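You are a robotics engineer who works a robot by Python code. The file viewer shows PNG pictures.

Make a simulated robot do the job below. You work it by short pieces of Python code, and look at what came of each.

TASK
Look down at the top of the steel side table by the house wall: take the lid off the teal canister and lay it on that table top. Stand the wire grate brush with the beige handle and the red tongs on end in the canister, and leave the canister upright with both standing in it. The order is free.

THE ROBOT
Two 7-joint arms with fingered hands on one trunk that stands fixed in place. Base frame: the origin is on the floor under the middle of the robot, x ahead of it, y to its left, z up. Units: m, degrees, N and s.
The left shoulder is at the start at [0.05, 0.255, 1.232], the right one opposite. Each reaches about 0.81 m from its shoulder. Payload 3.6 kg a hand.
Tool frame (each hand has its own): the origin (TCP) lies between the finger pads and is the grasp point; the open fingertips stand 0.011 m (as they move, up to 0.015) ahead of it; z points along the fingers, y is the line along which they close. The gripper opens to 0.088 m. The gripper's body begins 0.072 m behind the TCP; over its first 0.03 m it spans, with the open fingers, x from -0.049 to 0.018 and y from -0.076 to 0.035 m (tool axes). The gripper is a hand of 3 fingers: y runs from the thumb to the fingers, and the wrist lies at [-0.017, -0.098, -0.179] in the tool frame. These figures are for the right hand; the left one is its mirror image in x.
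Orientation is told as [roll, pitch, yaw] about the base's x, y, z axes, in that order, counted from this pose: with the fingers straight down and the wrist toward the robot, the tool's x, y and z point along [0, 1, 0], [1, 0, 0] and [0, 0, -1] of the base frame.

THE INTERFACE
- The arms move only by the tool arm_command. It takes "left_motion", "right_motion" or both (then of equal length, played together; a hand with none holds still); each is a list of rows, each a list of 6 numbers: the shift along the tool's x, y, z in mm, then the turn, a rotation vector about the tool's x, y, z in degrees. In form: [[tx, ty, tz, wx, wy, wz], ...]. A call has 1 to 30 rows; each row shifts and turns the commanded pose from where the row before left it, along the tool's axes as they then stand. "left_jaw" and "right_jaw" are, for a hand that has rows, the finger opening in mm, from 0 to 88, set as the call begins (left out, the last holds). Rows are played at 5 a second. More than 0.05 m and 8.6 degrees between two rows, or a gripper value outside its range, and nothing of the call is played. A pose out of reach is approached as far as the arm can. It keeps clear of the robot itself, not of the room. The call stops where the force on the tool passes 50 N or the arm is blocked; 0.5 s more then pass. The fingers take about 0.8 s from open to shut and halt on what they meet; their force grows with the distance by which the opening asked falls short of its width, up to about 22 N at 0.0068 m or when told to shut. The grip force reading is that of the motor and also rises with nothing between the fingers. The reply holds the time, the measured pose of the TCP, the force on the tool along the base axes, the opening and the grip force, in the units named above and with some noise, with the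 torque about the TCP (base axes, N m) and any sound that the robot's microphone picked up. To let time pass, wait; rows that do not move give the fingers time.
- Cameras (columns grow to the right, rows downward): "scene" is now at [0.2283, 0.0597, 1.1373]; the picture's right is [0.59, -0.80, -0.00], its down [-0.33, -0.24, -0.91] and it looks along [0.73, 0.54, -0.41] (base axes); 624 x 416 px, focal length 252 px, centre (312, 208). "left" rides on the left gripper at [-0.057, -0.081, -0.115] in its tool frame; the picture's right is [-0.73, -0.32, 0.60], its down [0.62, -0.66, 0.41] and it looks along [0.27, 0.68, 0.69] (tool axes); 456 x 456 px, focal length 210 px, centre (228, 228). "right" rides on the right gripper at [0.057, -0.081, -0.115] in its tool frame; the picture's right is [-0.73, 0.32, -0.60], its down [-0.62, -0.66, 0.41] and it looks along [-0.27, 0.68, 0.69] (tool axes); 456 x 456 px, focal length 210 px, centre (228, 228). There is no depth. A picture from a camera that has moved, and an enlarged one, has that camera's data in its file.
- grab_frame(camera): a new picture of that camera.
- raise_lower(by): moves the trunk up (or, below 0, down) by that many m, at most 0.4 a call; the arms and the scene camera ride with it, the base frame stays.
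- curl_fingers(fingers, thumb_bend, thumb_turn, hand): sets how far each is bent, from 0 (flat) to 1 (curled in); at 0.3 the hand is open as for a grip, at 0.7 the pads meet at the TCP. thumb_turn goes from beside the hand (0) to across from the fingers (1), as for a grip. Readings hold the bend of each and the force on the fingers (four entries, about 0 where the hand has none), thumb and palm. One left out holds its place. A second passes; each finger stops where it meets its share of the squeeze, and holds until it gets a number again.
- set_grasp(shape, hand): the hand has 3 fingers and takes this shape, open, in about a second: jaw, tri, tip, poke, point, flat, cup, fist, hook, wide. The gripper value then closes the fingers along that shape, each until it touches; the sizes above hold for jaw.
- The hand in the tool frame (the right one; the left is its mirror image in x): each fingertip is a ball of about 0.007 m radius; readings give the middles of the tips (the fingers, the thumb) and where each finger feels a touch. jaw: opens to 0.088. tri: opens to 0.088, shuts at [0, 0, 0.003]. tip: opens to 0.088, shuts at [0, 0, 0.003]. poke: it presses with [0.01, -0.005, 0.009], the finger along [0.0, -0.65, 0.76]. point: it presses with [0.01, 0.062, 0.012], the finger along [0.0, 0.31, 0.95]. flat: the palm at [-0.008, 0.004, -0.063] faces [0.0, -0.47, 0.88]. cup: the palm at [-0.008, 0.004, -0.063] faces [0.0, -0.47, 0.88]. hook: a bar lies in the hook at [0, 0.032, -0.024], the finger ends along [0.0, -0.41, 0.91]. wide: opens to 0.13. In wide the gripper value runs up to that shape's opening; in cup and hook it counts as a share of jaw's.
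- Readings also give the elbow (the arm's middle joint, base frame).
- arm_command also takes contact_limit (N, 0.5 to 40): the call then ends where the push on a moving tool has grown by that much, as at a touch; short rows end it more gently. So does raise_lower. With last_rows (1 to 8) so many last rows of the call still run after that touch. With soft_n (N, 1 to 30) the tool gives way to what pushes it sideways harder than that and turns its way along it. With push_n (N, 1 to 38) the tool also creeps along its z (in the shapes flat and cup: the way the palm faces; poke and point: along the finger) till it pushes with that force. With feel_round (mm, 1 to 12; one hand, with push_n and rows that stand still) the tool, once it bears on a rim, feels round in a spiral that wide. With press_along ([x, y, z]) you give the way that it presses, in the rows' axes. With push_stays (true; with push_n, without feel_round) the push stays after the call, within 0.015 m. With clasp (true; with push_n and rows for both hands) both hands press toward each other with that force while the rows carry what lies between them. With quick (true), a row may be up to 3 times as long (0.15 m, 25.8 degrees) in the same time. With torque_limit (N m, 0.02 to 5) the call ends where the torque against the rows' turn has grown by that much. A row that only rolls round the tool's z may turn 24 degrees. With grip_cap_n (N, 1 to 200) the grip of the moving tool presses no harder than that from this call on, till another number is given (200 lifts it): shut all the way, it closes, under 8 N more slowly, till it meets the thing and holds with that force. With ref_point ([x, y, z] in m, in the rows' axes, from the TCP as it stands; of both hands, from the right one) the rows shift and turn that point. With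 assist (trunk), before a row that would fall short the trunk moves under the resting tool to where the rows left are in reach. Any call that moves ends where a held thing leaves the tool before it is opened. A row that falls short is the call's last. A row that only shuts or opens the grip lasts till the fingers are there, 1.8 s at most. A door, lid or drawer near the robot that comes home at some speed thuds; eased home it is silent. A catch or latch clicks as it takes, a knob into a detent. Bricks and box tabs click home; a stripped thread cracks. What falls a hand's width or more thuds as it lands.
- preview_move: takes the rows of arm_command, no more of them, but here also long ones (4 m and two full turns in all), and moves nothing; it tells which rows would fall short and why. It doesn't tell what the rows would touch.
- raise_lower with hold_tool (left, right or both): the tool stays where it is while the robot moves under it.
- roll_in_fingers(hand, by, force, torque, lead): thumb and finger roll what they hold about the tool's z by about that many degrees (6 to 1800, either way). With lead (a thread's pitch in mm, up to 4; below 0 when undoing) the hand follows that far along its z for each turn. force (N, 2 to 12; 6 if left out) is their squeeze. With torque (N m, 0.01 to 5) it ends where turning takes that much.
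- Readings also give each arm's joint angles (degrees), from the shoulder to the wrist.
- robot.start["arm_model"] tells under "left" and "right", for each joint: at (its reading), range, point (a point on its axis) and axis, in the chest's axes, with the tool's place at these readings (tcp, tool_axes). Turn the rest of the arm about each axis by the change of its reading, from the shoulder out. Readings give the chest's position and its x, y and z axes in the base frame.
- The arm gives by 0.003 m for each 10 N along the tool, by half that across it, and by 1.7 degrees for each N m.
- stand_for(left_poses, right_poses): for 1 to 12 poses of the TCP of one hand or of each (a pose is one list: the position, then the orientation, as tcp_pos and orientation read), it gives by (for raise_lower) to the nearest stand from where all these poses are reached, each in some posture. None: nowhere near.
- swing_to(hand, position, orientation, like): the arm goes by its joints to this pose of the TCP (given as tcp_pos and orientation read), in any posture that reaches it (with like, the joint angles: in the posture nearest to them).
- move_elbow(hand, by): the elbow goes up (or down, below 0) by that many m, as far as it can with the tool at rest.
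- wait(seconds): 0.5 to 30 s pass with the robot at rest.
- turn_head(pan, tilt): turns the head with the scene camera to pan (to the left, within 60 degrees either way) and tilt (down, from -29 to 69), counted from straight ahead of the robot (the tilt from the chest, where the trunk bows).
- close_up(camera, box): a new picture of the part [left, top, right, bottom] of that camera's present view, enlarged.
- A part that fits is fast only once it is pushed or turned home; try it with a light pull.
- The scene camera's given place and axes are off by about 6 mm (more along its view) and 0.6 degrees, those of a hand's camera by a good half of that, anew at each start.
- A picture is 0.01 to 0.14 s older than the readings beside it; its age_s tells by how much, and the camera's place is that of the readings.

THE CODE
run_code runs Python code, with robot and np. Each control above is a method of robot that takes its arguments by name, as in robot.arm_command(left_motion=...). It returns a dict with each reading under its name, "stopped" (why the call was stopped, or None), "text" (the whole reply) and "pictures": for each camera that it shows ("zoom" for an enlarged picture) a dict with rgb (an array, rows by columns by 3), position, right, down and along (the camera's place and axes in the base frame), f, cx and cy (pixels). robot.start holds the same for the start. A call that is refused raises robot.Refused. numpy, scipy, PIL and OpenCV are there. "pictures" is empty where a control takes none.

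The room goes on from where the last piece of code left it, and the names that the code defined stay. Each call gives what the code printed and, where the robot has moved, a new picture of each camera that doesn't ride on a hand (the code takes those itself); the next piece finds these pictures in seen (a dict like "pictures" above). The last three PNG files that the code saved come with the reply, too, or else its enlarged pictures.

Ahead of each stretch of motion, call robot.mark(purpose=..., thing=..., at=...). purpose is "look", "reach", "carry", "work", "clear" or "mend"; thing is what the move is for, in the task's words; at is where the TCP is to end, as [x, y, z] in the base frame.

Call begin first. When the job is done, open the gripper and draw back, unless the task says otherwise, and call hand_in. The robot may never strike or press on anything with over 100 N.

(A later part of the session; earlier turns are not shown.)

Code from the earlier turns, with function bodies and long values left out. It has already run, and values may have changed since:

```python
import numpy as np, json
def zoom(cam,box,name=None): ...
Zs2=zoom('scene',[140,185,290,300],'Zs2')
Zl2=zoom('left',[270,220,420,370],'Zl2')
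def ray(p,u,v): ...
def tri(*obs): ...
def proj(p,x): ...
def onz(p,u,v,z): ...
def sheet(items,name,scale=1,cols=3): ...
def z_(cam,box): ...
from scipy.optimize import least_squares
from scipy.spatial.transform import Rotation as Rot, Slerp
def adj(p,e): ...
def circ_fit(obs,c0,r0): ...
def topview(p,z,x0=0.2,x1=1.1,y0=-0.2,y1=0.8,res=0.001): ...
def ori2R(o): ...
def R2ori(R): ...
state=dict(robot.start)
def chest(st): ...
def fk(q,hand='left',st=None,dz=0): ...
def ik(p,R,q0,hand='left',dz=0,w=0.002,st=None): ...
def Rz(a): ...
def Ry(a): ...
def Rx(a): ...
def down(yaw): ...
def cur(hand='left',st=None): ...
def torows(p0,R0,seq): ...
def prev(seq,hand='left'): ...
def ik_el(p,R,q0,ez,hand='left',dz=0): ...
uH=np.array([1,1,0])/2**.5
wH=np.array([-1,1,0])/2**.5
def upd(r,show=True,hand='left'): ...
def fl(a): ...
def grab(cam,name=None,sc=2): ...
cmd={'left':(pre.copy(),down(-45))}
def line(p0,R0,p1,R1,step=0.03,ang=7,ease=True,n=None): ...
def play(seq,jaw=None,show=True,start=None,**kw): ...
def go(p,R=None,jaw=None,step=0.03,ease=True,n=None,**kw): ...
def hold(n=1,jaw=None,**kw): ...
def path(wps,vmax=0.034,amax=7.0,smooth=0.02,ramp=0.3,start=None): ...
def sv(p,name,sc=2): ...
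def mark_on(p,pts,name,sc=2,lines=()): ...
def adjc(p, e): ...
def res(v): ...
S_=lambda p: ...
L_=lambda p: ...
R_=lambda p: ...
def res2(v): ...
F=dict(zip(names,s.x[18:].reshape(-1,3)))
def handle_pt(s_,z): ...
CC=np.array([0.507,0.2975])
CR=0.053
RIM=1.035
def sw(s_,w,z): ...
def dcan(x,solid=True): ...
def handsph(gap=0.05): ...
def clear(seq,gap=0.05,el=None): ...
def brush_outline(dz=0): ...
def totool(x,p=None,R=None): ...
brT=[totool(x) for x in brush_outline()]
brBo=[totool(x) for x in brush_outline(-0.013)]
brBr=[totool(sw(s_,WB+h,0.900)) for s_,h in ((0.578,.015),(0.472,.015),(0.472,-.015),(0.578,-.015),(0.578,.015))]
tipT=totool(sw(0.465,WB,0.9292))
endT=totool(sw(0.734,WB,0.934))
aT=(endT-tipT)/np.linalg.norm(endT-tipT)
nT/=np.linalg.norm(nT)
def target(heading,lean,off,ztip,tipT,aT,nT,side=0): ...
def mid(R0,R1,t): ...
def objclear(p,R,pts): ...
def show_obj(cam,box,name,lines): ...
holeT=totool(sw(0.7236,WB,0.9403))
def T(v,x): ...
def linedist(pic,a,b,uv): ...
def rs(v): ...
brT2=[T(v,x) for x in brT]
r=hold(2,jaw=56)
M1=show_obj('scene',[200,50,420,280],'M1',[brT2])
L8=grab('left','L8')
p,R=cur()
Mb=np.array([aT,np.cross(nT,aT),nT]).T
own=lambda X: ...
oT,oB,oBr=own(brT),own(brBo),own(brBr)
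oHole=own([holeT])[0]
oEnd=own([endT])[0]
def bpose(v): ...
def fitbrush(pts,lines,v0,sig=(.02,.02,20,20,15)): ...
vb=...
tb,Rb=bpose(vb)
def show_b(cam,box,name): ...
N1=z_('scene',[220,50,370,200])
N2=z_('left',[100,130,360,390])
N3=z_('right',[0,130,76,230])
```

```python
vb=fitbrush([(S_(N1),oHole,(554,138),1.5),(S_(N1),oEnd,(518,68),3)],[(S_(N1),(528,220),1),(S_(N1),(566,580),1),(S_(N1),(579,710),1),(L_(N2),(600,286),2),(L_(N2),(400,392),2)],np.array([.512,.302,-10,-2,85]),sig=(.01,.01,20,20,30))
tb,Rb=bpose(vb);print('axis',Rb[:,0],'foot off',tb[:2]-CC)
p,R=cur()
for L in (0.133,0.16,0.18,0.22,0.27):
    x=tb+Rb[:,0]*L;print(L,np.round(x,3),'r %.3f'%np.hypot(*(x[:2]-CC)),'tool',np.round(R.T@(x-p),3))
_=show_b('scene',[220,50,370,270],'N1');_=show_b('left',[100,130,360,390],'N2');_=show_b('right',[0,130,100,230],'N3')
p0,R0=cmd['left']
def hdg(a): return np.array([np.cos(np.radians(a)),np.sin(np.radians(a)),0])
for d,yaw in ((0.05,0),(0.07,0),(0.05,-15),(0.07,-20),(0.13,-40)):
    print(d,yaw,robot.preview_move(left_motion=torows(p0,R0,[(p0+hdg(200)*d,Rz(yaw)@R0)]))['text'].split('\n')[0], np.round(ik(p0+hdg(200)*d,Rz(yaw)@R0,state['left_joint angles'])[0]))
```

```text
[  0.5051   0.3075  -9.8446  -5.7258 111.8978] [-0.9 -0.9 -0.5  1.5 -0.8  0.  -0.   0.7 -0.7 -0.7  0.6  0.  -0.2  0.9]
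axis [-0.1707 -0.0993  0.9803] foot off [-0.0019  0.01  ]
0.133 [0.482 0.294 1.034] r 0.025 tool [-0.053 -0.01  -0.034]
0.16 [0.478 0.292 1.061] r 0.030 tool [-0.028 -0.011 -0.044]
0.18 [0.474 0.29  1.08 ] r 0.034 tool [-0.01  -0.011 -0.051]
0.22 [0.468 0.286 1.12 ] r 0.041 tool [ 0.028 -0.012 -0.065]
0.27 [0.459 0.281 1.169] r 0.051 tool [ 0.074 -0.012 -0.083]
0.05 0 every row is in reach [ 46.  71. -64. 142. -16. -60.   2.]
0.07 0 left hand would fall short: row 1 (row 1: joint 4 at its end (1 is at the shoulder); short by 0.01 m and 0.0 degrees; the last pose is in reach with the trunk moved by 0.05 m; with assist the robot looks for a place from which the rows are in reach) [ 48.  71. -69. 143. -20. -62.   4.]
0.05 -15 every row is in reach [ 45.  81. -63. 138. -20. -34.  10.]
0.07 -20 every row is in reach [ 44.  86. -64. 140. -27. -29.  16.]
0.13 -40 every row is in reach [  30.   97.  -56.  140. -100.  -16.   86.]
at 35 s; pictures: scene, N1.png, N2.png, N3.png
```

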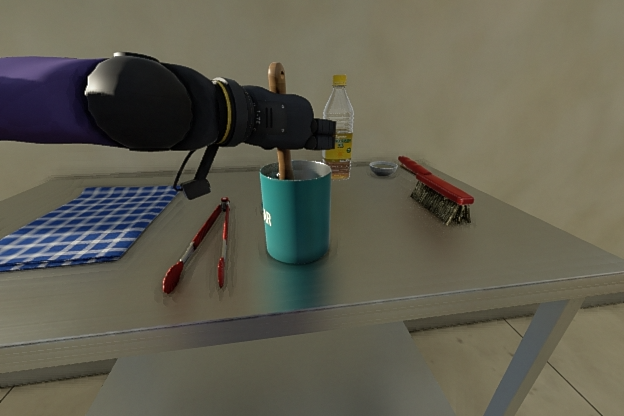

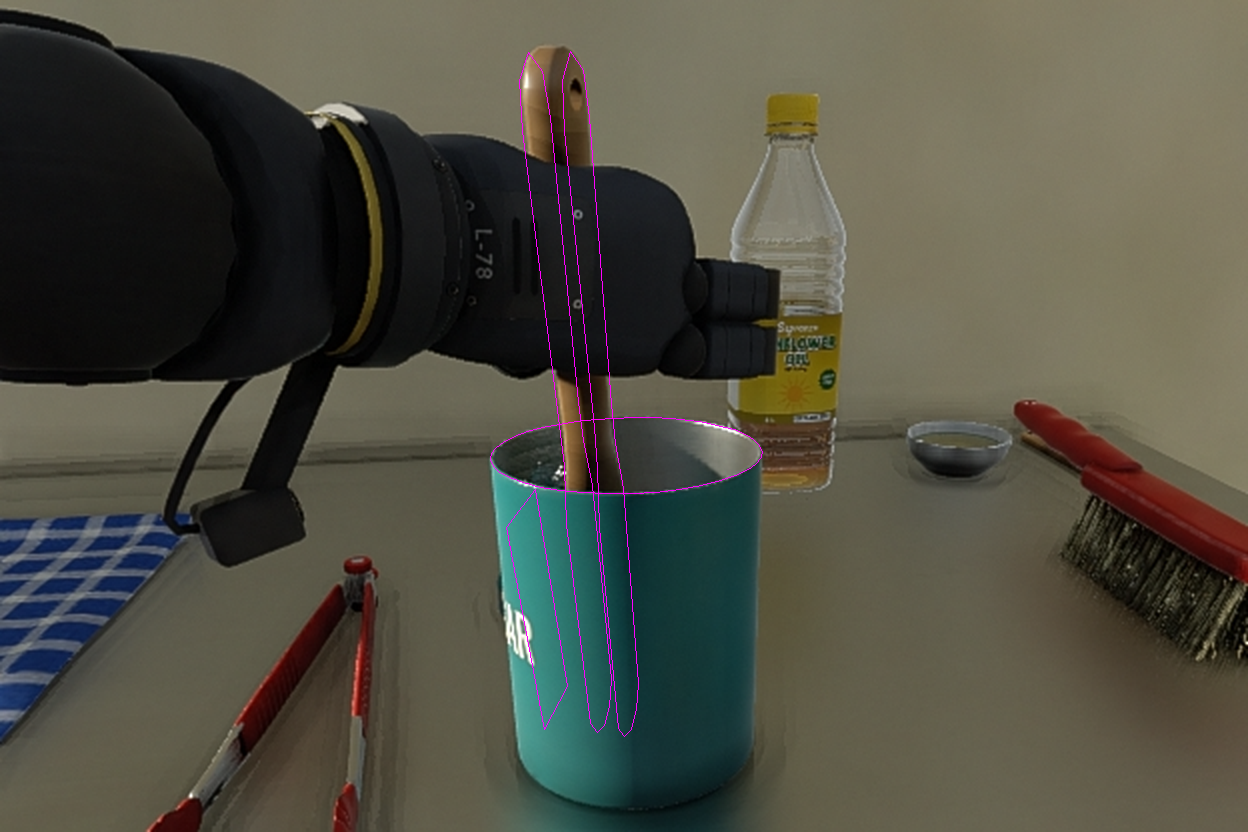

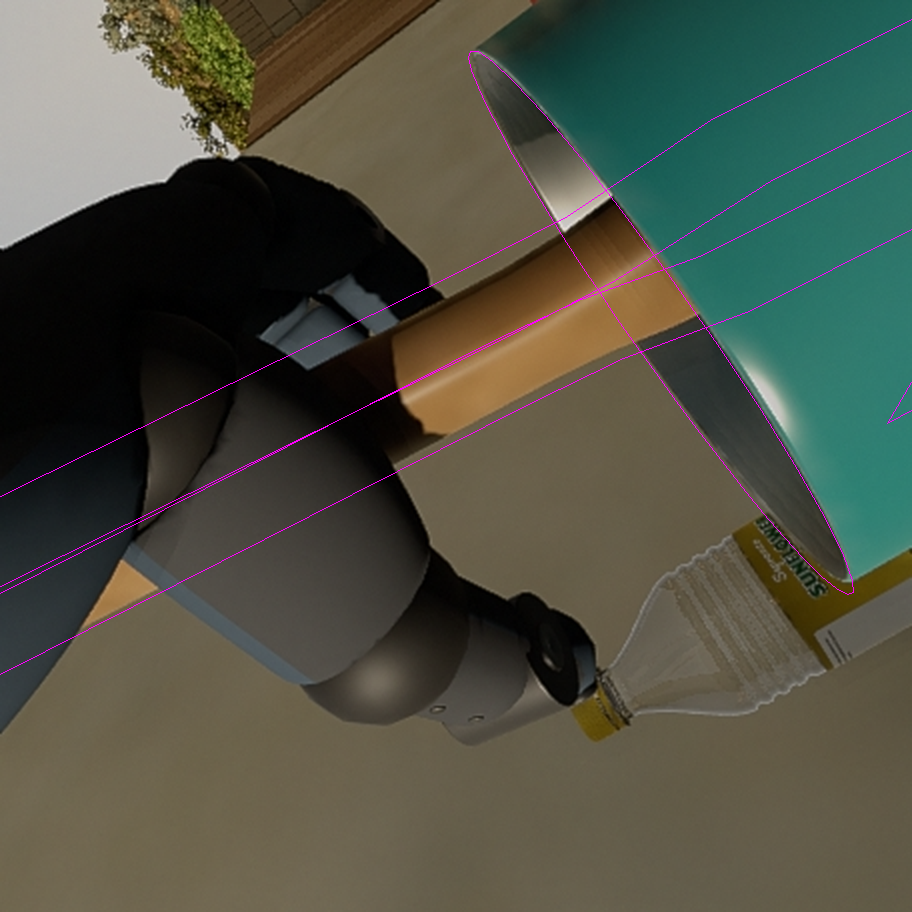

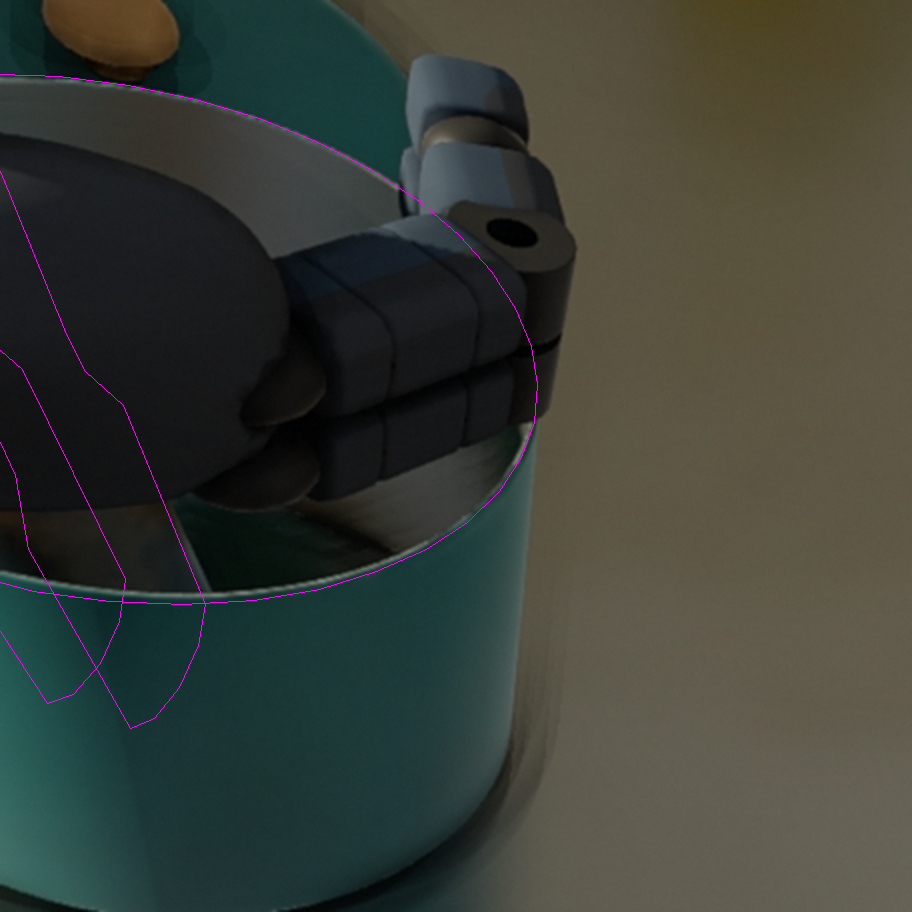

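```python
p0,R0=cmd['left']
q0=np.array([0.028,-0.012,-0.065]);H0=p0+R0@q0
seq=[]
n=14
for i in range(1,n+1):
    t=i/n;d=0.068*(0.35*t+0.65*t*t*(3-2*t))*(0.6+0.4*t);yaw=-20*t*t*(3-2*t)*t
    R=Rz(yaw)@R0;seq.append((H0+hdg(200)*d-R@q0,R))
for p,R in seq: print(np.round(p,3),clear([(p,R)],0.088)[:2])
t=robot.preview_move(left_motion=torows(p0,R0,seq))['text'];print(t)
if 'every row' in t:
    robot.mark(purpose='clear',thing='wire grate brush with the beige handle',at=fl(seq[-1][0]))
    r=play(seq,jaw=88)
import time; time.sleep(2)
N1=z_('scene',[170,40,400,270]);sv(N1,'N1');L9=grab('left','L9');N3=z_('right',[0,110,120,230]);sv(N3,'N3')
```

```text
[0.523 0.306 1.081] (np.float64(0.0263), 'f2')
[0.521 0.305 1.081] (np.float64(0.0263), 'f2')
[0.518 0.304 1.081] (np.float64(0.0263), 'f2')
[0.515 0.302 1.081] (np.float64(0.0263), 'f2')
[0.51  0.299 1.081] (np.float64(0.0263), 'f2')
[0.506 0.296 1.081] (np.float64(0.0263), 'f2')
[0.501 0.292 1.081] (np.float64(0.0263), 'f2')
[0.495 0.288 1.081] (np.float64(0.0265), 'f2')
[0.49  0.284 1.081] (np.float64(0.0274), 'f2')
[0.484 0.279 1.081] (np.float64(0.0292), 'f2')
[0.478 0.274 1.081] (np.float64(0.0321), 'f2')
[0.473 0.27  1.081] (np.float64(0.0359), 'f2')
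[0.468 0.266 1.081] (np.float64(0.0379), 't')
[0.464 0.263 1.081] (np.float64(0.0379), 't')
every row is in reach
left fingertips at the last pose, as now bent (base frame): [[0.473, 0.228, 1.071], [0.477, 0.229, 1.091], [0.46, 0.298, 1.082]]
{'stopped': None, 'time_s': 38.0, 'left_tcp_pos': [0.4645, 0.2646, 1.0824], 'left_orientation': [80.2, 0.9, -79.6], 'left_force': [0.3, -0.1, 0.4], 'left_moment': [-0.01, -0.01, -0.02], 'left_finger_gap': 0.0803, 'left_gripper_force': 0.1, 'left_finger forces': [0.1, 0.1, 0.1, 0.0, 0.0, 0.1], 'left_joint angles': [43.6, 80.4, -61.8, 141.0, -19.1, -32.8, 6.9], 'left_elbow': [0.1086, 0.5576, 1.183], 'chest position': [0.0332, 0.0008, 1.2348]}
at 41 s; pictures: scene, N1.png, L9.png, N3.png
```

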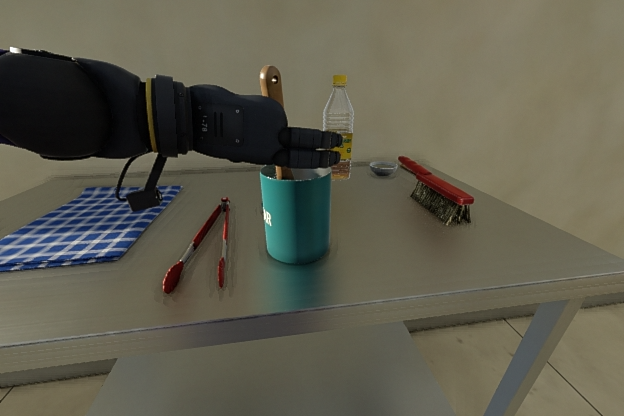

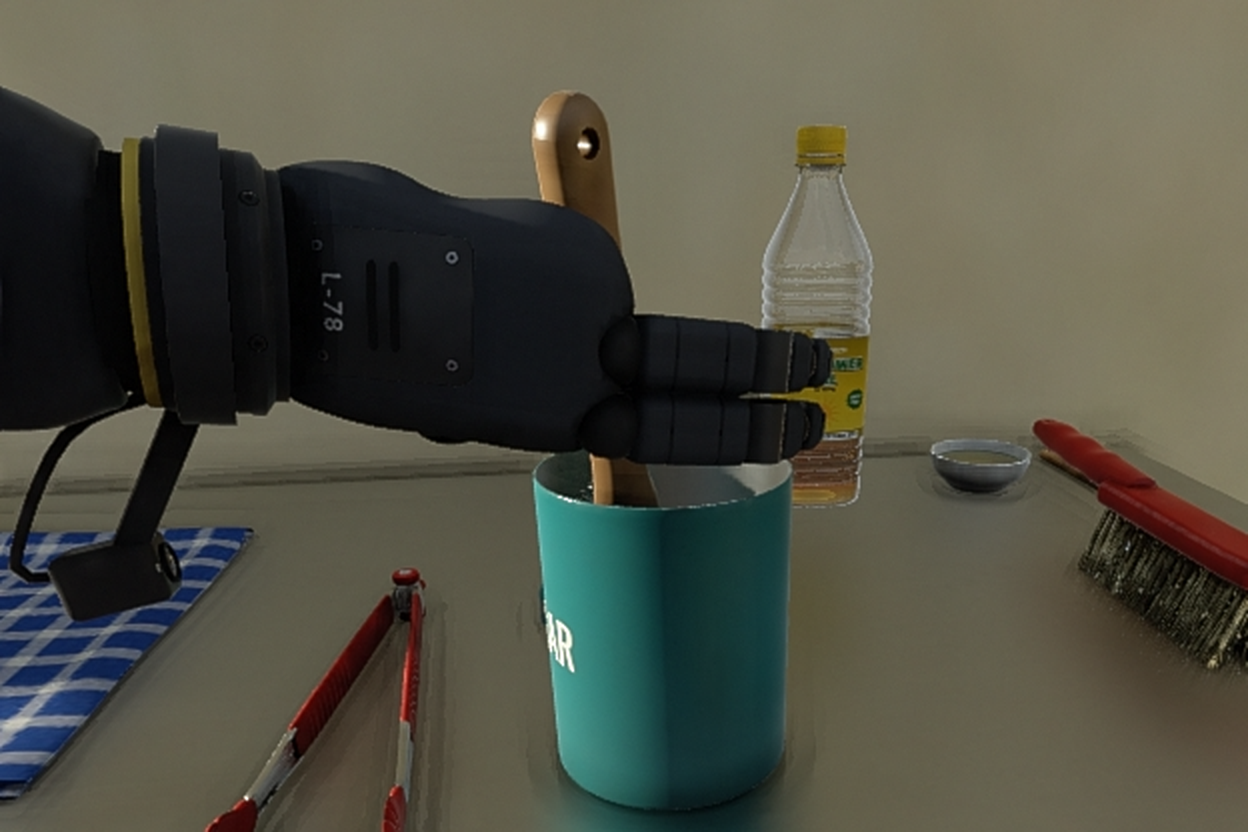

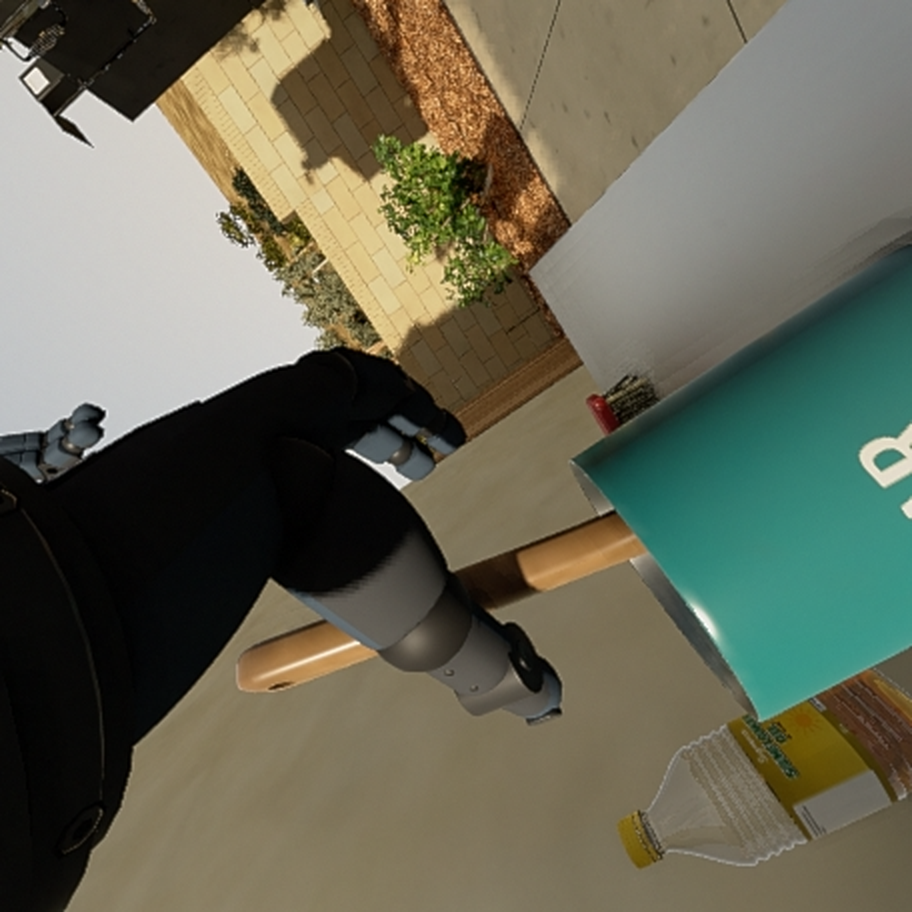

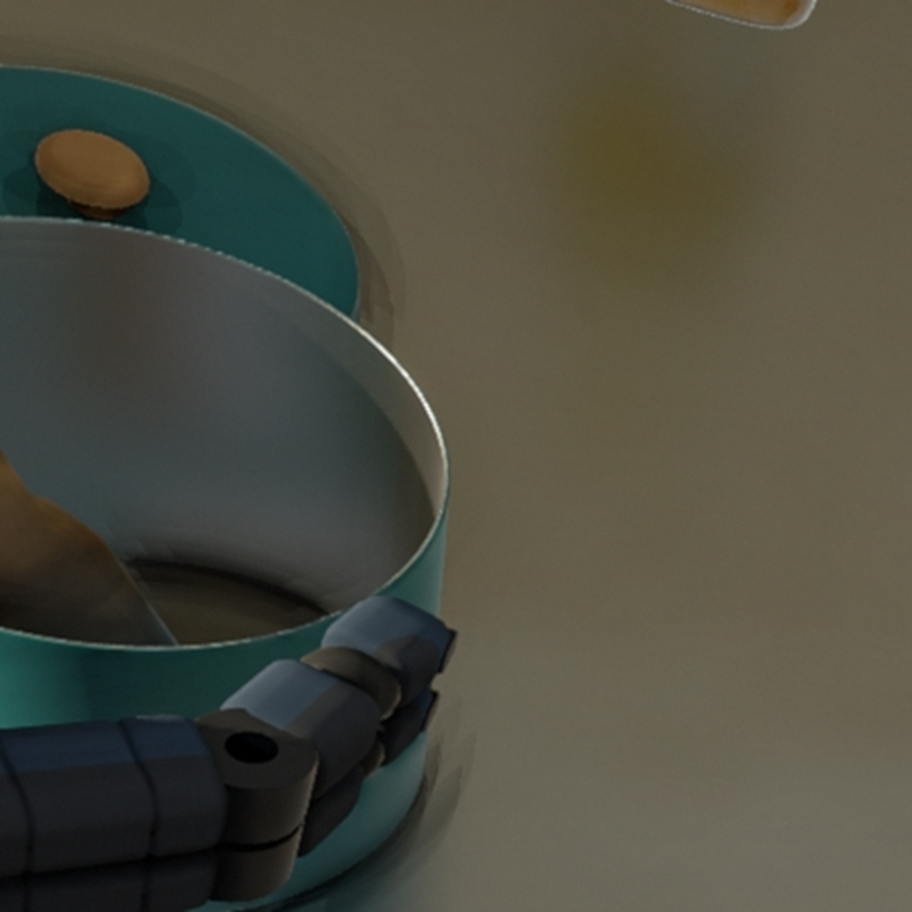

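```python
vb=fitbrush([(S_(N1),oHole,(590,143),1.5),(S_(N1),oEnd,(568,91),3),(L_(L9),oEnd,(237,676),1.5)],[(S_(N1),(577,190),1),(S_(N1),(619,485),1.5),(L_(L9),(620,539),1),(L_(L9),(500,581),1),(L_(L9),(330,648),1)],np.array([.51,.302,-15,-5,85]),sig=(.01,.01,20,20,30))
tb,Rb=bpose(vb);print('axis',Rb[:,0],np.degrees(np.arccos(Rb[2,0])),'foot off',tb[:2]-CC)
p,R=cur()
for L in (0.133,0.16,0.18,0.22,0.27):
    x=tb+Rb[:,0]*L;print(L,np.round(x,3),'r %.3f'%np.hypot(*(x[:2]-CC)),'tool',np.round(R.T@(x-p),3))
_=show_b('scene',[220,50,370,270],'N1');_=show_b('right',[0,130,100,230],'N3')
O1=z_('scene',[150,190,254,259]);sv(O1,'O1')
for nm,o in dict(tipR=((S_(Zs2),334,358),(L_(Zl2),436,158)),tipL=((S_(Zs2),136,378),(L_(Zl2),431,262))).items():
    F[nm]=tri(*o)[0]
for n in ('piv','Rms','Lms','Rme','Lme','tipR','tipL'): print(n,F[n],'s %.4f w %.4f'%(F[n]@uH,F[n]@wH))
```

```text
[  0.5029   0.3054 -13.9222  -7.4542  96.2439] [-0.5 -0.9 -0.5  1.3  0.7  0.8 -0.3 -0.1 -0.1  0.8 -1.4 -0.7  0.3  0.1
 -0.1  0.4]
axis [-0.2399 -0.1285  0.9623] 15.792173493583107 foot off [-0.0041  0.0079]
0.133 [0.471 0.288 1.032] r 0.037 tool [-0.048 -0.021  0.019]
0.16 [0.464 0.285 1.058] r 0.044 tool [-0.024 -0.02   0.008]
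0.18 [0.46  0.282 1.077] r 0.050 tool [-0.006 -0.018 -0.001]
0.22 [0.45  0.277 1.116] r 0.060 tool [ 0.031 -0.015 -0.017]
0.27 [0.438 0.271 1.164] r 0.074 tool [ 0.076 -0.012 -0.038]
piv [0.5193 0.5132 0.9322] s 0.7301 w -0.0043
Rms [0.4226 0.383  0.9239] s 0.5697 w -0.0280
Lms [0.3885 0.4162 0.9249] s 0.5690 w 0.0196
Rme [0.395  0.3491 0.9194] s 0.5261 w -0.0325
Lme [0.3536 0.3891 0.9209] s 0.5252 w 0.0251
tipR [0.3596 0.3054 0.9158] s 0.4702 w -0.0383
tipL [0.3132 0.3527 0.9154] s 0.4709 w 0.0279
at 44 s; pictures: N1.png, N3.png, O1.png
```

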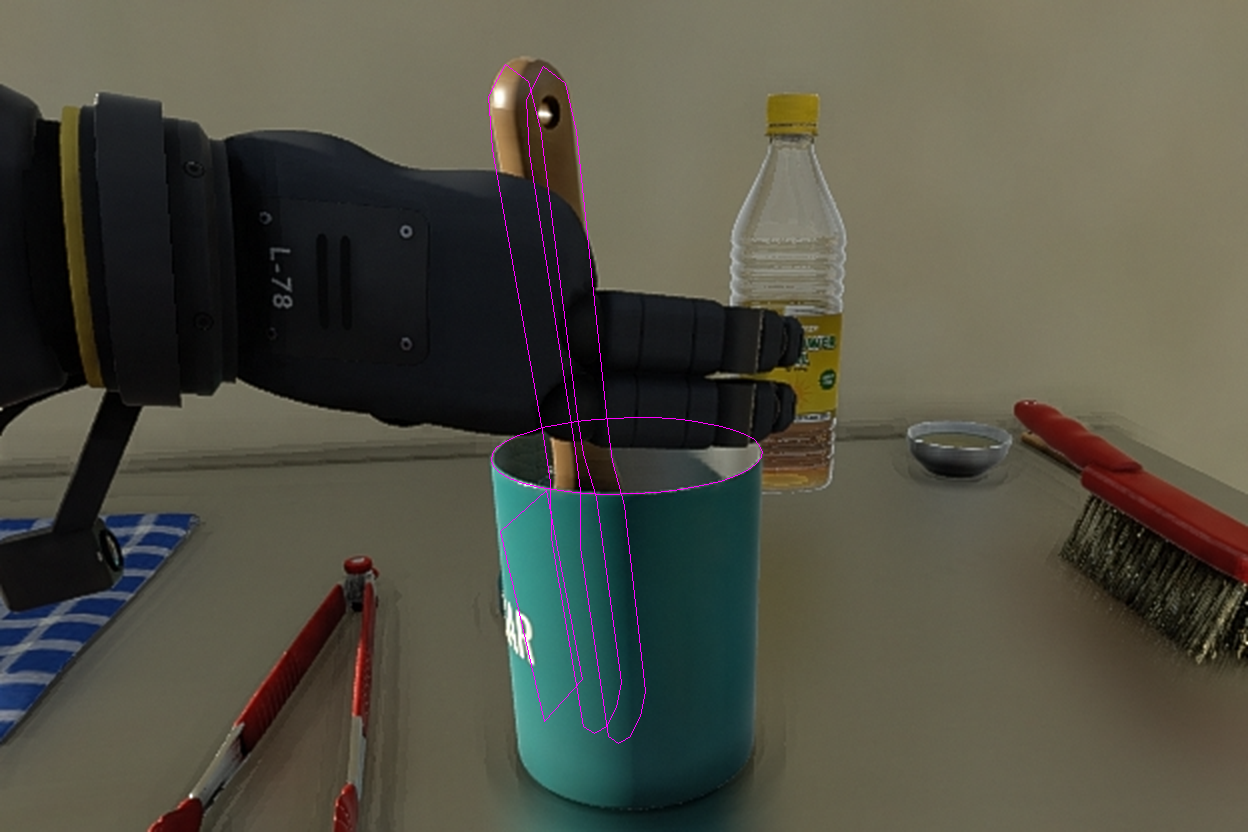

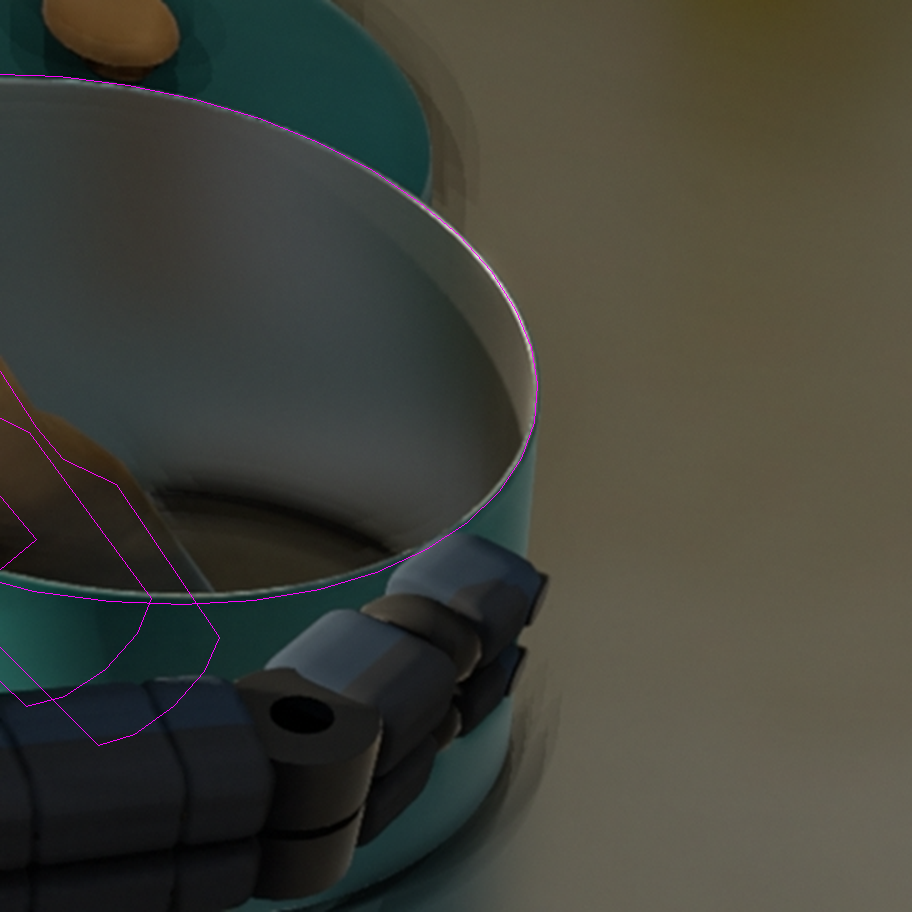

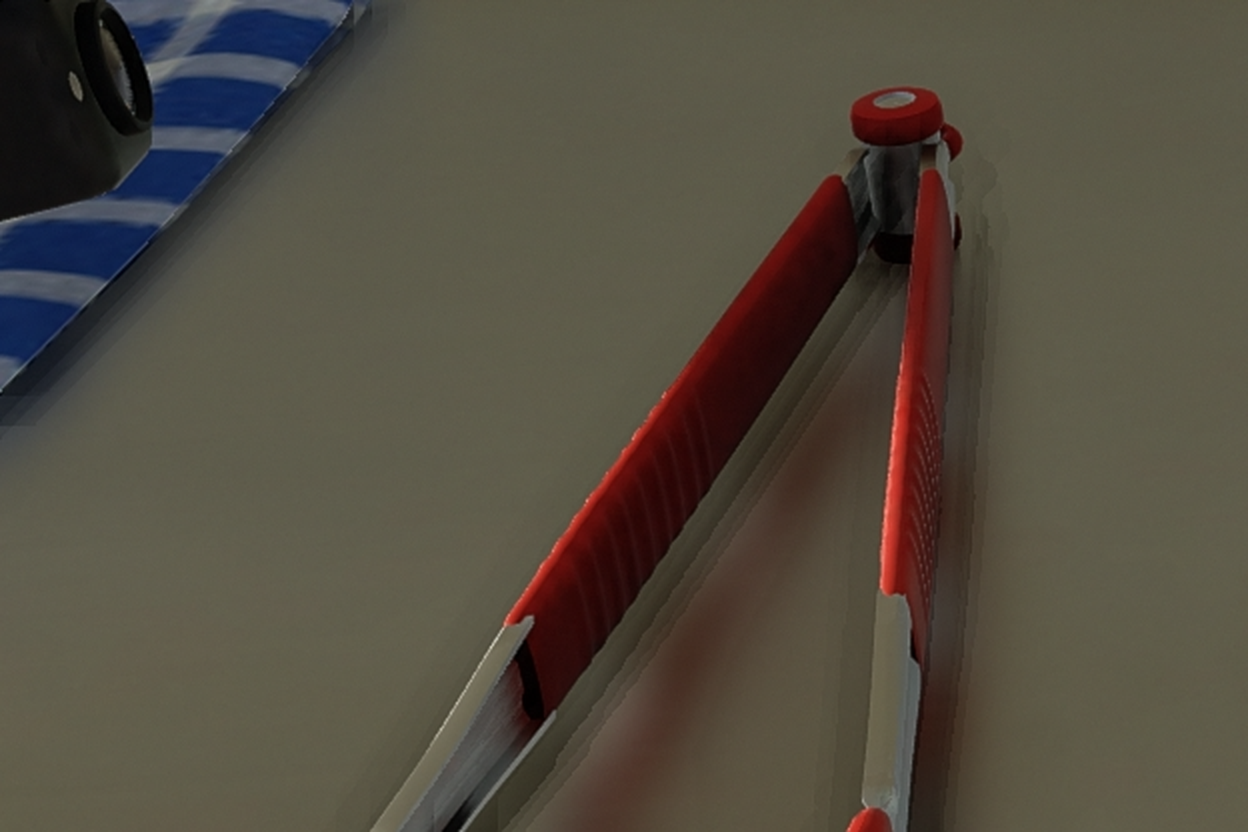

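```python
def dseg(x,a,b):
    t=np.clip((x-a)@(b-a)/((b-a)@(b-a)),0,1);return np.linalg.norm(x-a-t*(b-a))
def clearb(seq,gap):
    a,b=tb+Rb[:,0]*0.12,tb+Rb[:,0]*0.262;best=(9,None,None)
    for i,(p,R) in enumerate(seq):
        for n,(c,r) in handsph(gap).items():
            d=dseg(p+R@np.array(c),a,b)-r-0.011
            if d<best[0]:best=(round(float(d),4),n,i)
    return best
WT=-0.0045;ST=0.672;INC=20
RT=down(-45)@Ry(-INC);GT=sw(ST,WT,0.9195)
print('pick z axis',RT[:,2],R2ori(RT))
tipTg=RT.T@(sw(0.468,WT,0.9156)-GT);aTg=RT.T@uH;nTg=RT.T@[0,0,-1.]
def target2(foot,leanhd,lean,zhd,tipT,aT,nT):
    a=np.array([0,0,1.])*np.cos(np.radians(lean))+hdg(leanhd)*np.sin(np.radians(lean))
    n=hdg(zhd)-a*(a@hdg(zhd));n/=np.linalg.norm(n)
    R=np.array([a,n,np.cross(a,n)]).T@np.array([aT,nT,np.cross(aT,nT)])
    return np.array(foot)-R@tipT,R
for zhd in (20,10,0,-10):
    pF,RF=target2(np.r_[CC+[-0.003,-0.027],0.904],28,18,zhd,tipTg,aTg,nTg)
    pO,RO=target2(np.r_[CC+[0.014,-0.018],1.06],28,18,zhd,tipTg,aTg,nTg)
    print(zhd,np.round(pF,3),np.round(R2ori(RF)),clearb([(pF,RF)],0.02),clearb([(pF,RF)],0.06),clear([(pF,RF)],0.06),np.round(ik_el(pF,RF,state['left_joint angles'],1.17)[0]))
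p0,R0=cmd['left']
R1_=Rz(-6)@R0
preT=GT+[0,0,0.045]
seq=path([(p0+hdg(100)*0.012+[0,0,0.03],R0),(p0+hdg(100)*0.012+[0.006,0,0.135],mid(R1_,RT,0.04)),(np.array([0.475,0.40,1.19]),mid(R1_,RT,0.42)),(GT+[0,0,0.12],mid(R1_,RT,0.93)),(preT,RT)],vmax=0.036,amax=7.5,smooth=0.015,ramp=0.2)
for p,R in seq: print(np.round(p,3),np.round(R2ori(R)),clear([(p,R)],0.088)[:2],clearb([(p,R)],0.088)[:2])
pF,RF=target2(np.r_[CC+[-0.003,-0.027],0.904],28,18,10,tipTg,aTg,nTg);pO,RO=target2(np.r_[CC+[0.014,-0.018],1.06],28,18,10,tipTg,aTg,nTg)
print(len(seq),robot.preview_move(left_motion=torows(p0,R0,seq+[(GT,RT),(GT+[0,0,.15],RT),(pO,RO),(pF,RF)]))['text'])
```

```text
pick z axis [-0.2418 -0.2418 -0.9397] [-20.   0. -45.]
20 [0.556 0.299 1.099] [ 52.  -3. -70.] (0.0107, 'palm2', 0) (0.0107, 'palm2', 0) (np.float64(0.0506), 'f2', 0) [ 60.  67. -53. 118.  54. -43. -32.]
10 [0.556 0.3   1.099] [ 53.  -6. -80.] (0.0185, 'palm', 0) (0.0185, 'palm', 0) (np.float64(0.0515), 'f2', 0) [ 57.  70. -49. 113.  76. -34. -56.]
0 [0.556 0.3   1.099] [ 54.  -9. -90.] (0.0235, 'fb', 0) (0.0235, 'fb', 0) (np.float64(0.0503), 't', 0) [ 56.  70. -49. 107. -75.  32.  93.]
-10 [0.556 0.301 1.099] [  56.  -11. -100.] (0.0214, 'fb', 0) (0.0214, 'fb', 0) (np.float64(0.0496), 't', 0) [ 58.  69. -52.  99. -51.  39.  67.]
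[0.464 0.264 1.085] [ 80.   1. -80.] (np.float64(0.0419), 't') (0.013, 't')
[0.463 0.268 1.096] [ 80.   1. -80.] (np.float64(0.0517), 'f2') (0.0181, 't')
[0.463 0.273 1.114] [ 80.   1. -80.] (np.float64(0.0663), 'f2') (0.0196, 'palm')
[0.464 0.274 1.141] [ 79.   1. -81.] (np.float64(0.0911), 'f2') (0.0177, 'palm')
[0.466 0.274 1.175] [ 78.   0. -83.] (np.float64(0.1244), 'f2') (0.0299, 't3')
[0.468 0.279 1.21 ] [ 75.  -1. -84.] (np.float64(0.1586), 'f2') (0.05, 'f2')
[0.47  0.301 1.21 ] [ 69.  -3. -82.] (np.float64(0.1599), 'f2') (0.0423, 'f2')
[0.471 0.324 1.206] [ 62.  -5. -79.] (np.float64(0.1573), 'f2') (0.0377, 'f2')
[0.472 0.347 1.201] [ 55.  -6. -76.] (np.float64(0.1546), 'f2') (0.0421, 'f2')
[0.473 0.37  1.196] [ 48.  -8. -73.] (np.float64(0.1518), 'f2') (0.0512, 'fk')
[0.475 0.392 1.191] [ 41.  -9. -70.] (np.float64(0.1479), 'f2') (0.0628, 'fk')
[0.475 0.407 1.176] [ 34.  -9. -67.] (np.float64(0.1347), 'f2') (0.0684, 'fk')
[0.476 0.416 1.156] [ 27.  -9. -64.] (np.float64(0.1168), 'f2') (0.0717, 'fk')
[0.476 0.426 1.136] [ 19.  -9. -61.] (np.float64(0.0997), 'f2') (0.0798, 'fk')
[0.477 0.436 1.115] [ 12.  -8. -58.] (np.float64(0.0844), 'f2') (0.0896, 'fk')
[0.477 0.445 1.095] [  5.  -7. -55.] (np.float64(0.0722), 'f2') (0.0994, 'fk')
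[0.478 0.455 1.074] [ -2.  -6. -52.] (np.float64(0.0649), 'f2') (0.1094, 'fk')
[0.478 0.465 1.054] [ -8.  -4. -49.] (np.float64(0.0646), 'f2') (0.1185, 'f2')
[0.478 0.472 1.026] [-14.  -2. -47.] (np.float64(0.063), 'fk') (0.1218, 'f2')
[0.478 0.472 0.998] [-17.  -1. -46.] (np.float64(0.0609), 'fk') (0.1207, 'fk')
[0.478 0.472 0.979] [-19.  -0. -45.] (np.float64(0.0621), 'fk') (0.1217, 'fk')
[0.478 0.472 0.968] [-20.  -0. -45.] (np.float64(0.0629), 'fk') (0.1236, 'fk')
[0.478 0.472 0.964] [-20.   0. -45.] (np.float64(0.0631), 'fk') (0.1243, 'fk')
23 every row is in reach
left fingertips at the last pose, as now bent (base frame): [[0.562, 0.248, 1.096], [0.574, 0.252, 1.112], [0.549, 0.351, 1.095]]
at 46 s; pictures: scene
```

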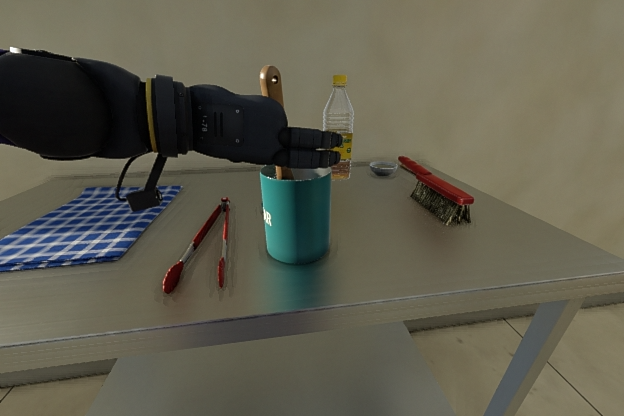

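```python
robot.mark(purpose='reach',thing='red tongs',at=fl(GT))
r=play(seq)
Q1=z_('scene',[130,50,400,300]);sv(Q1,'Q1');L10=grab('left')
def tongs_lines(z=0.925):
    return [[sw(0.73,WT+s_*0.004,z+0.002),sw(0.569,WT+s_*0.0238,z),sw(0.526,WT+s_*0.029,z-0.004),sw(0.470,WT+s_*0.033,0.9156)] for s_ in (1,-1)]
Q2=z_('left',[150,150,456,456]);mark_on(L_(Q2),[GT,F['piv']],'Q2',lines=tongs_lines()+tongs_lines(0.906))
Q3=z_('scene',[170,140,274,260]);mark_on(S_(Q3),[GT,F['piv']],'Q3',lines=tongs_lines()+tongs_lines(0.906))
```

```text
{'stopped': None, 'time_s': 51.2, 'left_tcp_pos': [0.4781, 0.4716, 0.9649], 'left_orientation': [-20.1, -0.2, -45.0], 'left_force': [0.6, 0.0, -0.2], 'left_moment': [-0.02, 0.01, 0.03], 'left_finger_gap': 0.0803, 'left_gripper_force': 0.0, 'left_finger forces': [0.0, 0.0, 0.0, 0.0, 0.0, 0.0], 'left_joint angles': [60.6, 66.3, -58.5, 62.3, 120.1, -76.6, -52.7], 'left_elbow': [0.181, 0.5297, 1.1624], 'chest position': [0.0336, 0.0013, 1.2351]}
at 53 s; pictures: scene, Q1.png, Q2.png, Q3.png
```

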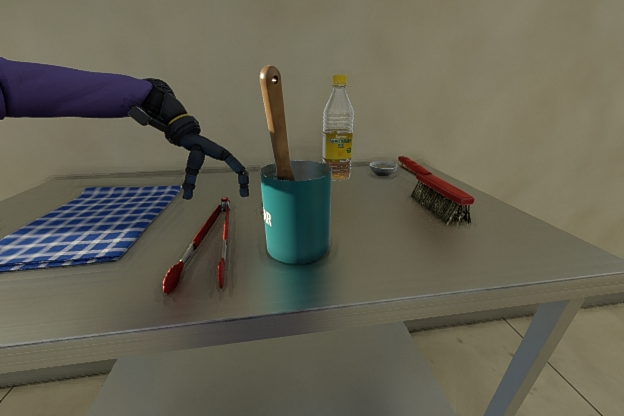

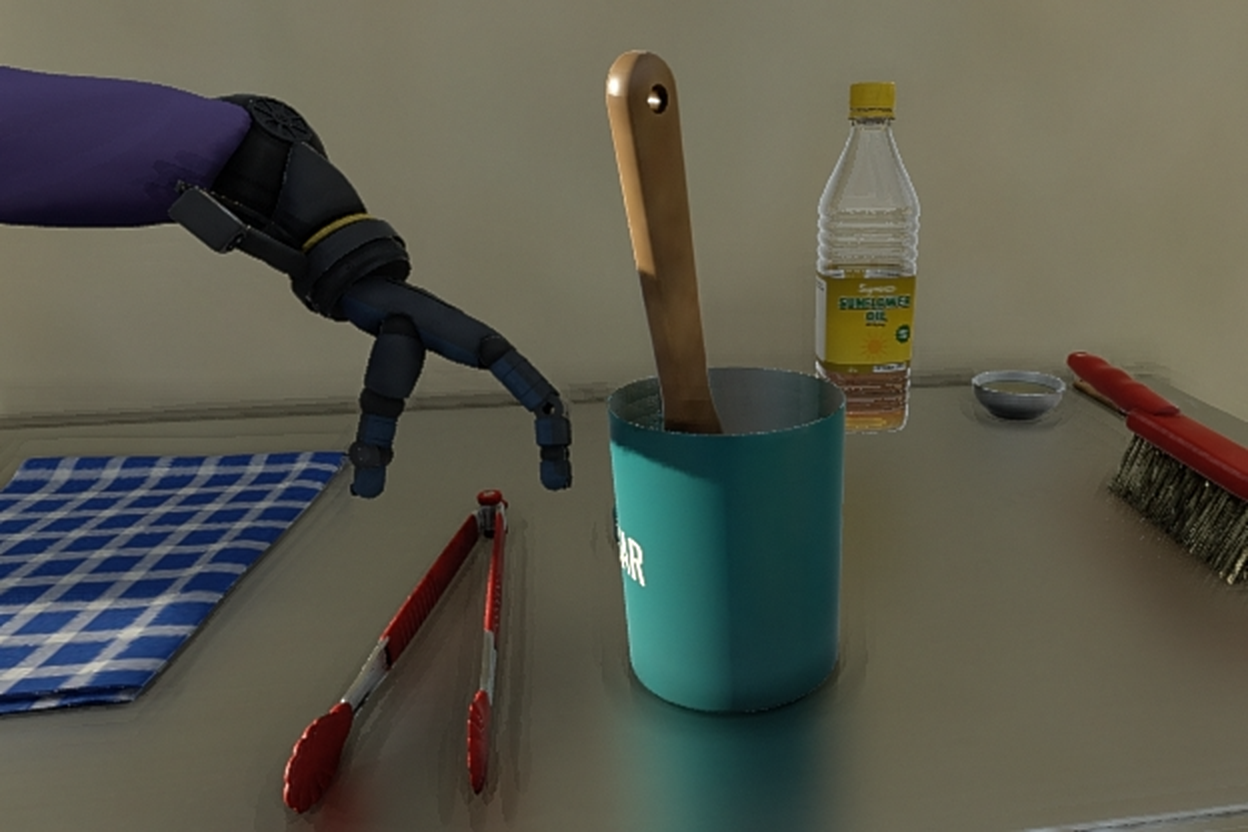

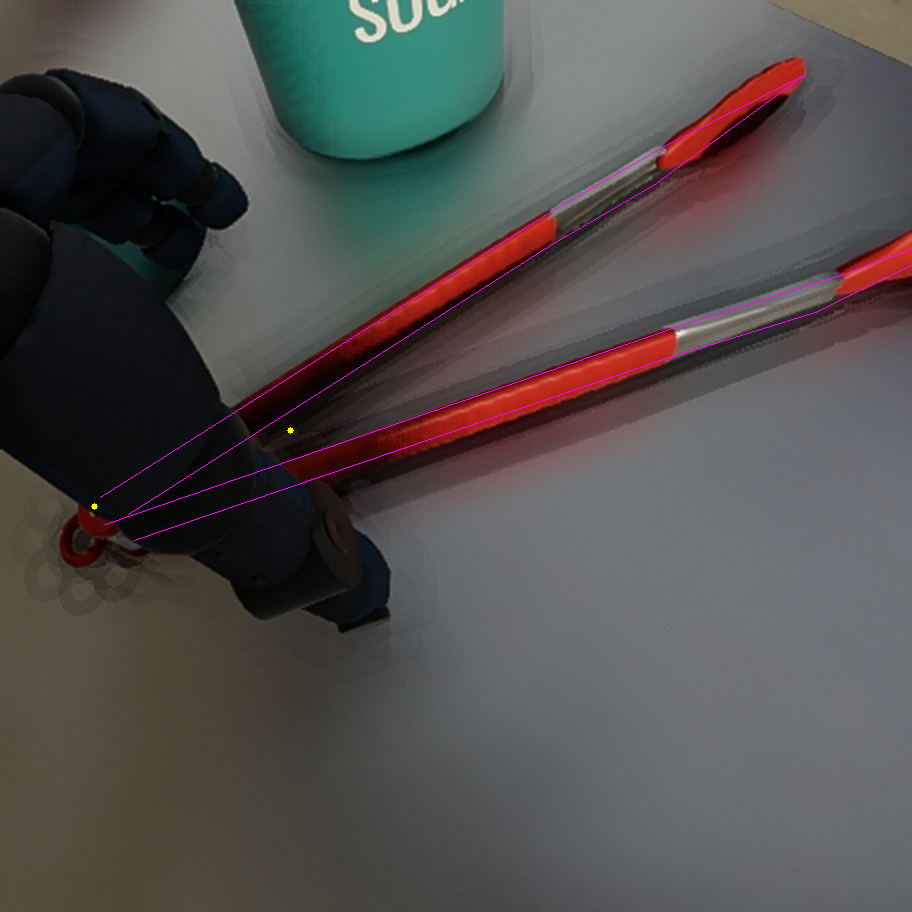

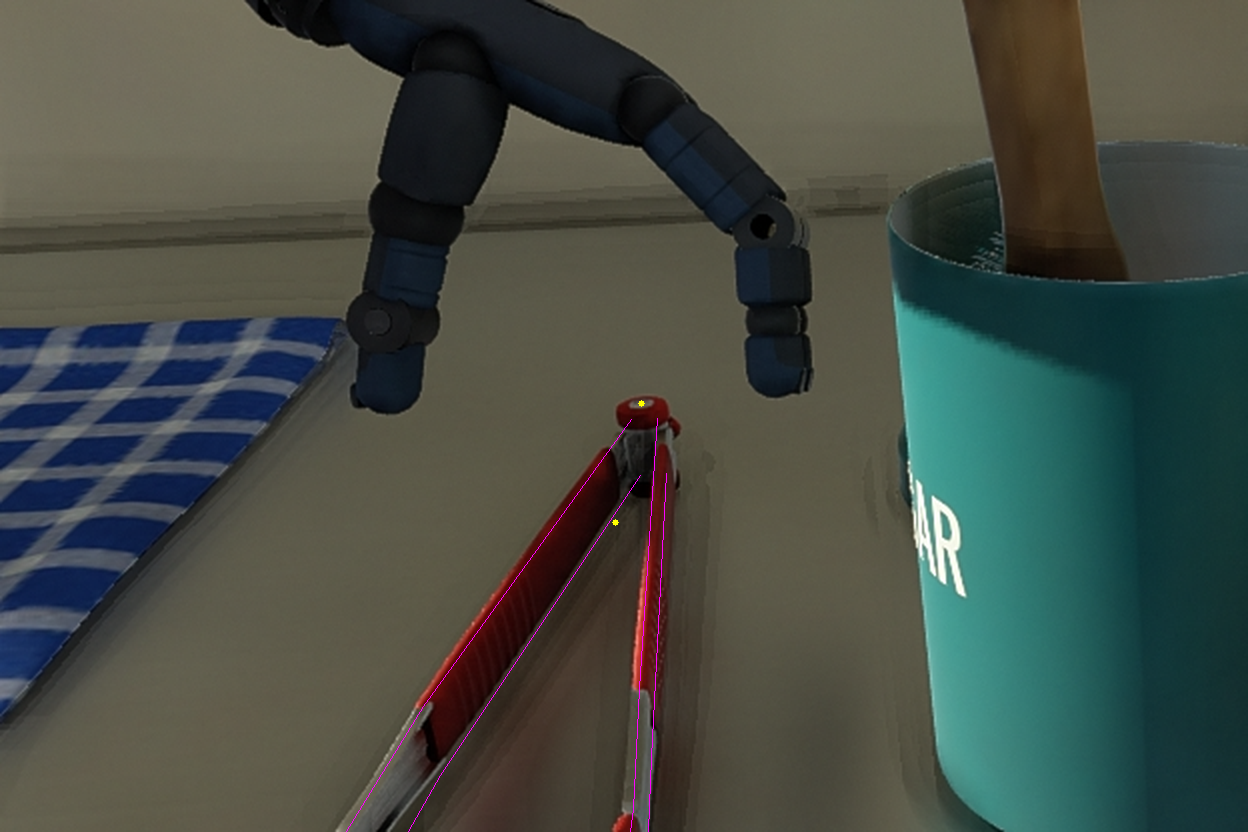

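```python
GT=sw(ST,WT,0.920)
r=go(GT,RT,n=7,jaw=50,contact_limit=4)
if not r['stopped']:
    r=hold(6,jaw=0);print(r['left_fingertips'],r.get('left_touch'),r.get('left_mean force'))
Q2=z_('left',[156,80,456,380]);sv(Q2,'Q2')
Q3=z_('scene',[140,160,290,300]);sv(Q3,'Q3')
```

```text
{'stopped': None, 'time_s': 56.9, 'left_tcp_pos': [0.4802, 0.4709, 0.92], 'left_orientation': [-20.1, -0.2, -45.0], 'left_force': [-0.7, -0.3, 0.0], 'left_moment': [-0.01, -0.02, 0.01], 'left_finger_gap': 0.0503, 'left_gripper_force': 0.0, 'left_finger forces': [0.1, 0.0, 0.0, 0.1, 0.1, 0.0], 'left_joint angles': [56.6, 63.0, -58.1, 57.3, 120.1, -74.2, -57.8], 'left_elbow': [0.187, 0.5222, 1.1466], 'chest position': [0.0337, 0.0012, 1.2351]}
{'stopped': None, 'time_s': 59.4, 'left_tcp_pos': [0.4802, 0.471, 0.9197], 'left_orientation': [-20.0, -0.2, -45.0], 'left_force': [0.7, -0.4, 0.9], 'left_moment': [0.01, 0.02, 0.02], 'left_finger_gap': 0.0157, 'left_gripper_force': 15.4, 'left_finger forces': [7.4, 5.9, 0.0, 0.0, 13.2, 0.0], 'left_joint angles': [56.6, 63.0, -58.1, 57.4, 120.1, -74.1, -57.7], 'left_elbow': [0.187, 0.5222, 1.1466], 'chest position': [0.0338, 0.0013, 1.235]}
[[-0.0095, 0.0107, 0.002], [0.0095, 0.0113, 0.0019], [0.0003, -0.0126, 0.0011]] [[-0.0104, 0.0062, 0.0019], [0.01, 0.0058, 0.0028], [-0.0001, -0.0077, 0.0013]] [0.38, -0.11, -0.15]
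at 59 s; pictures: scene, Q2.png, Q3.png
```

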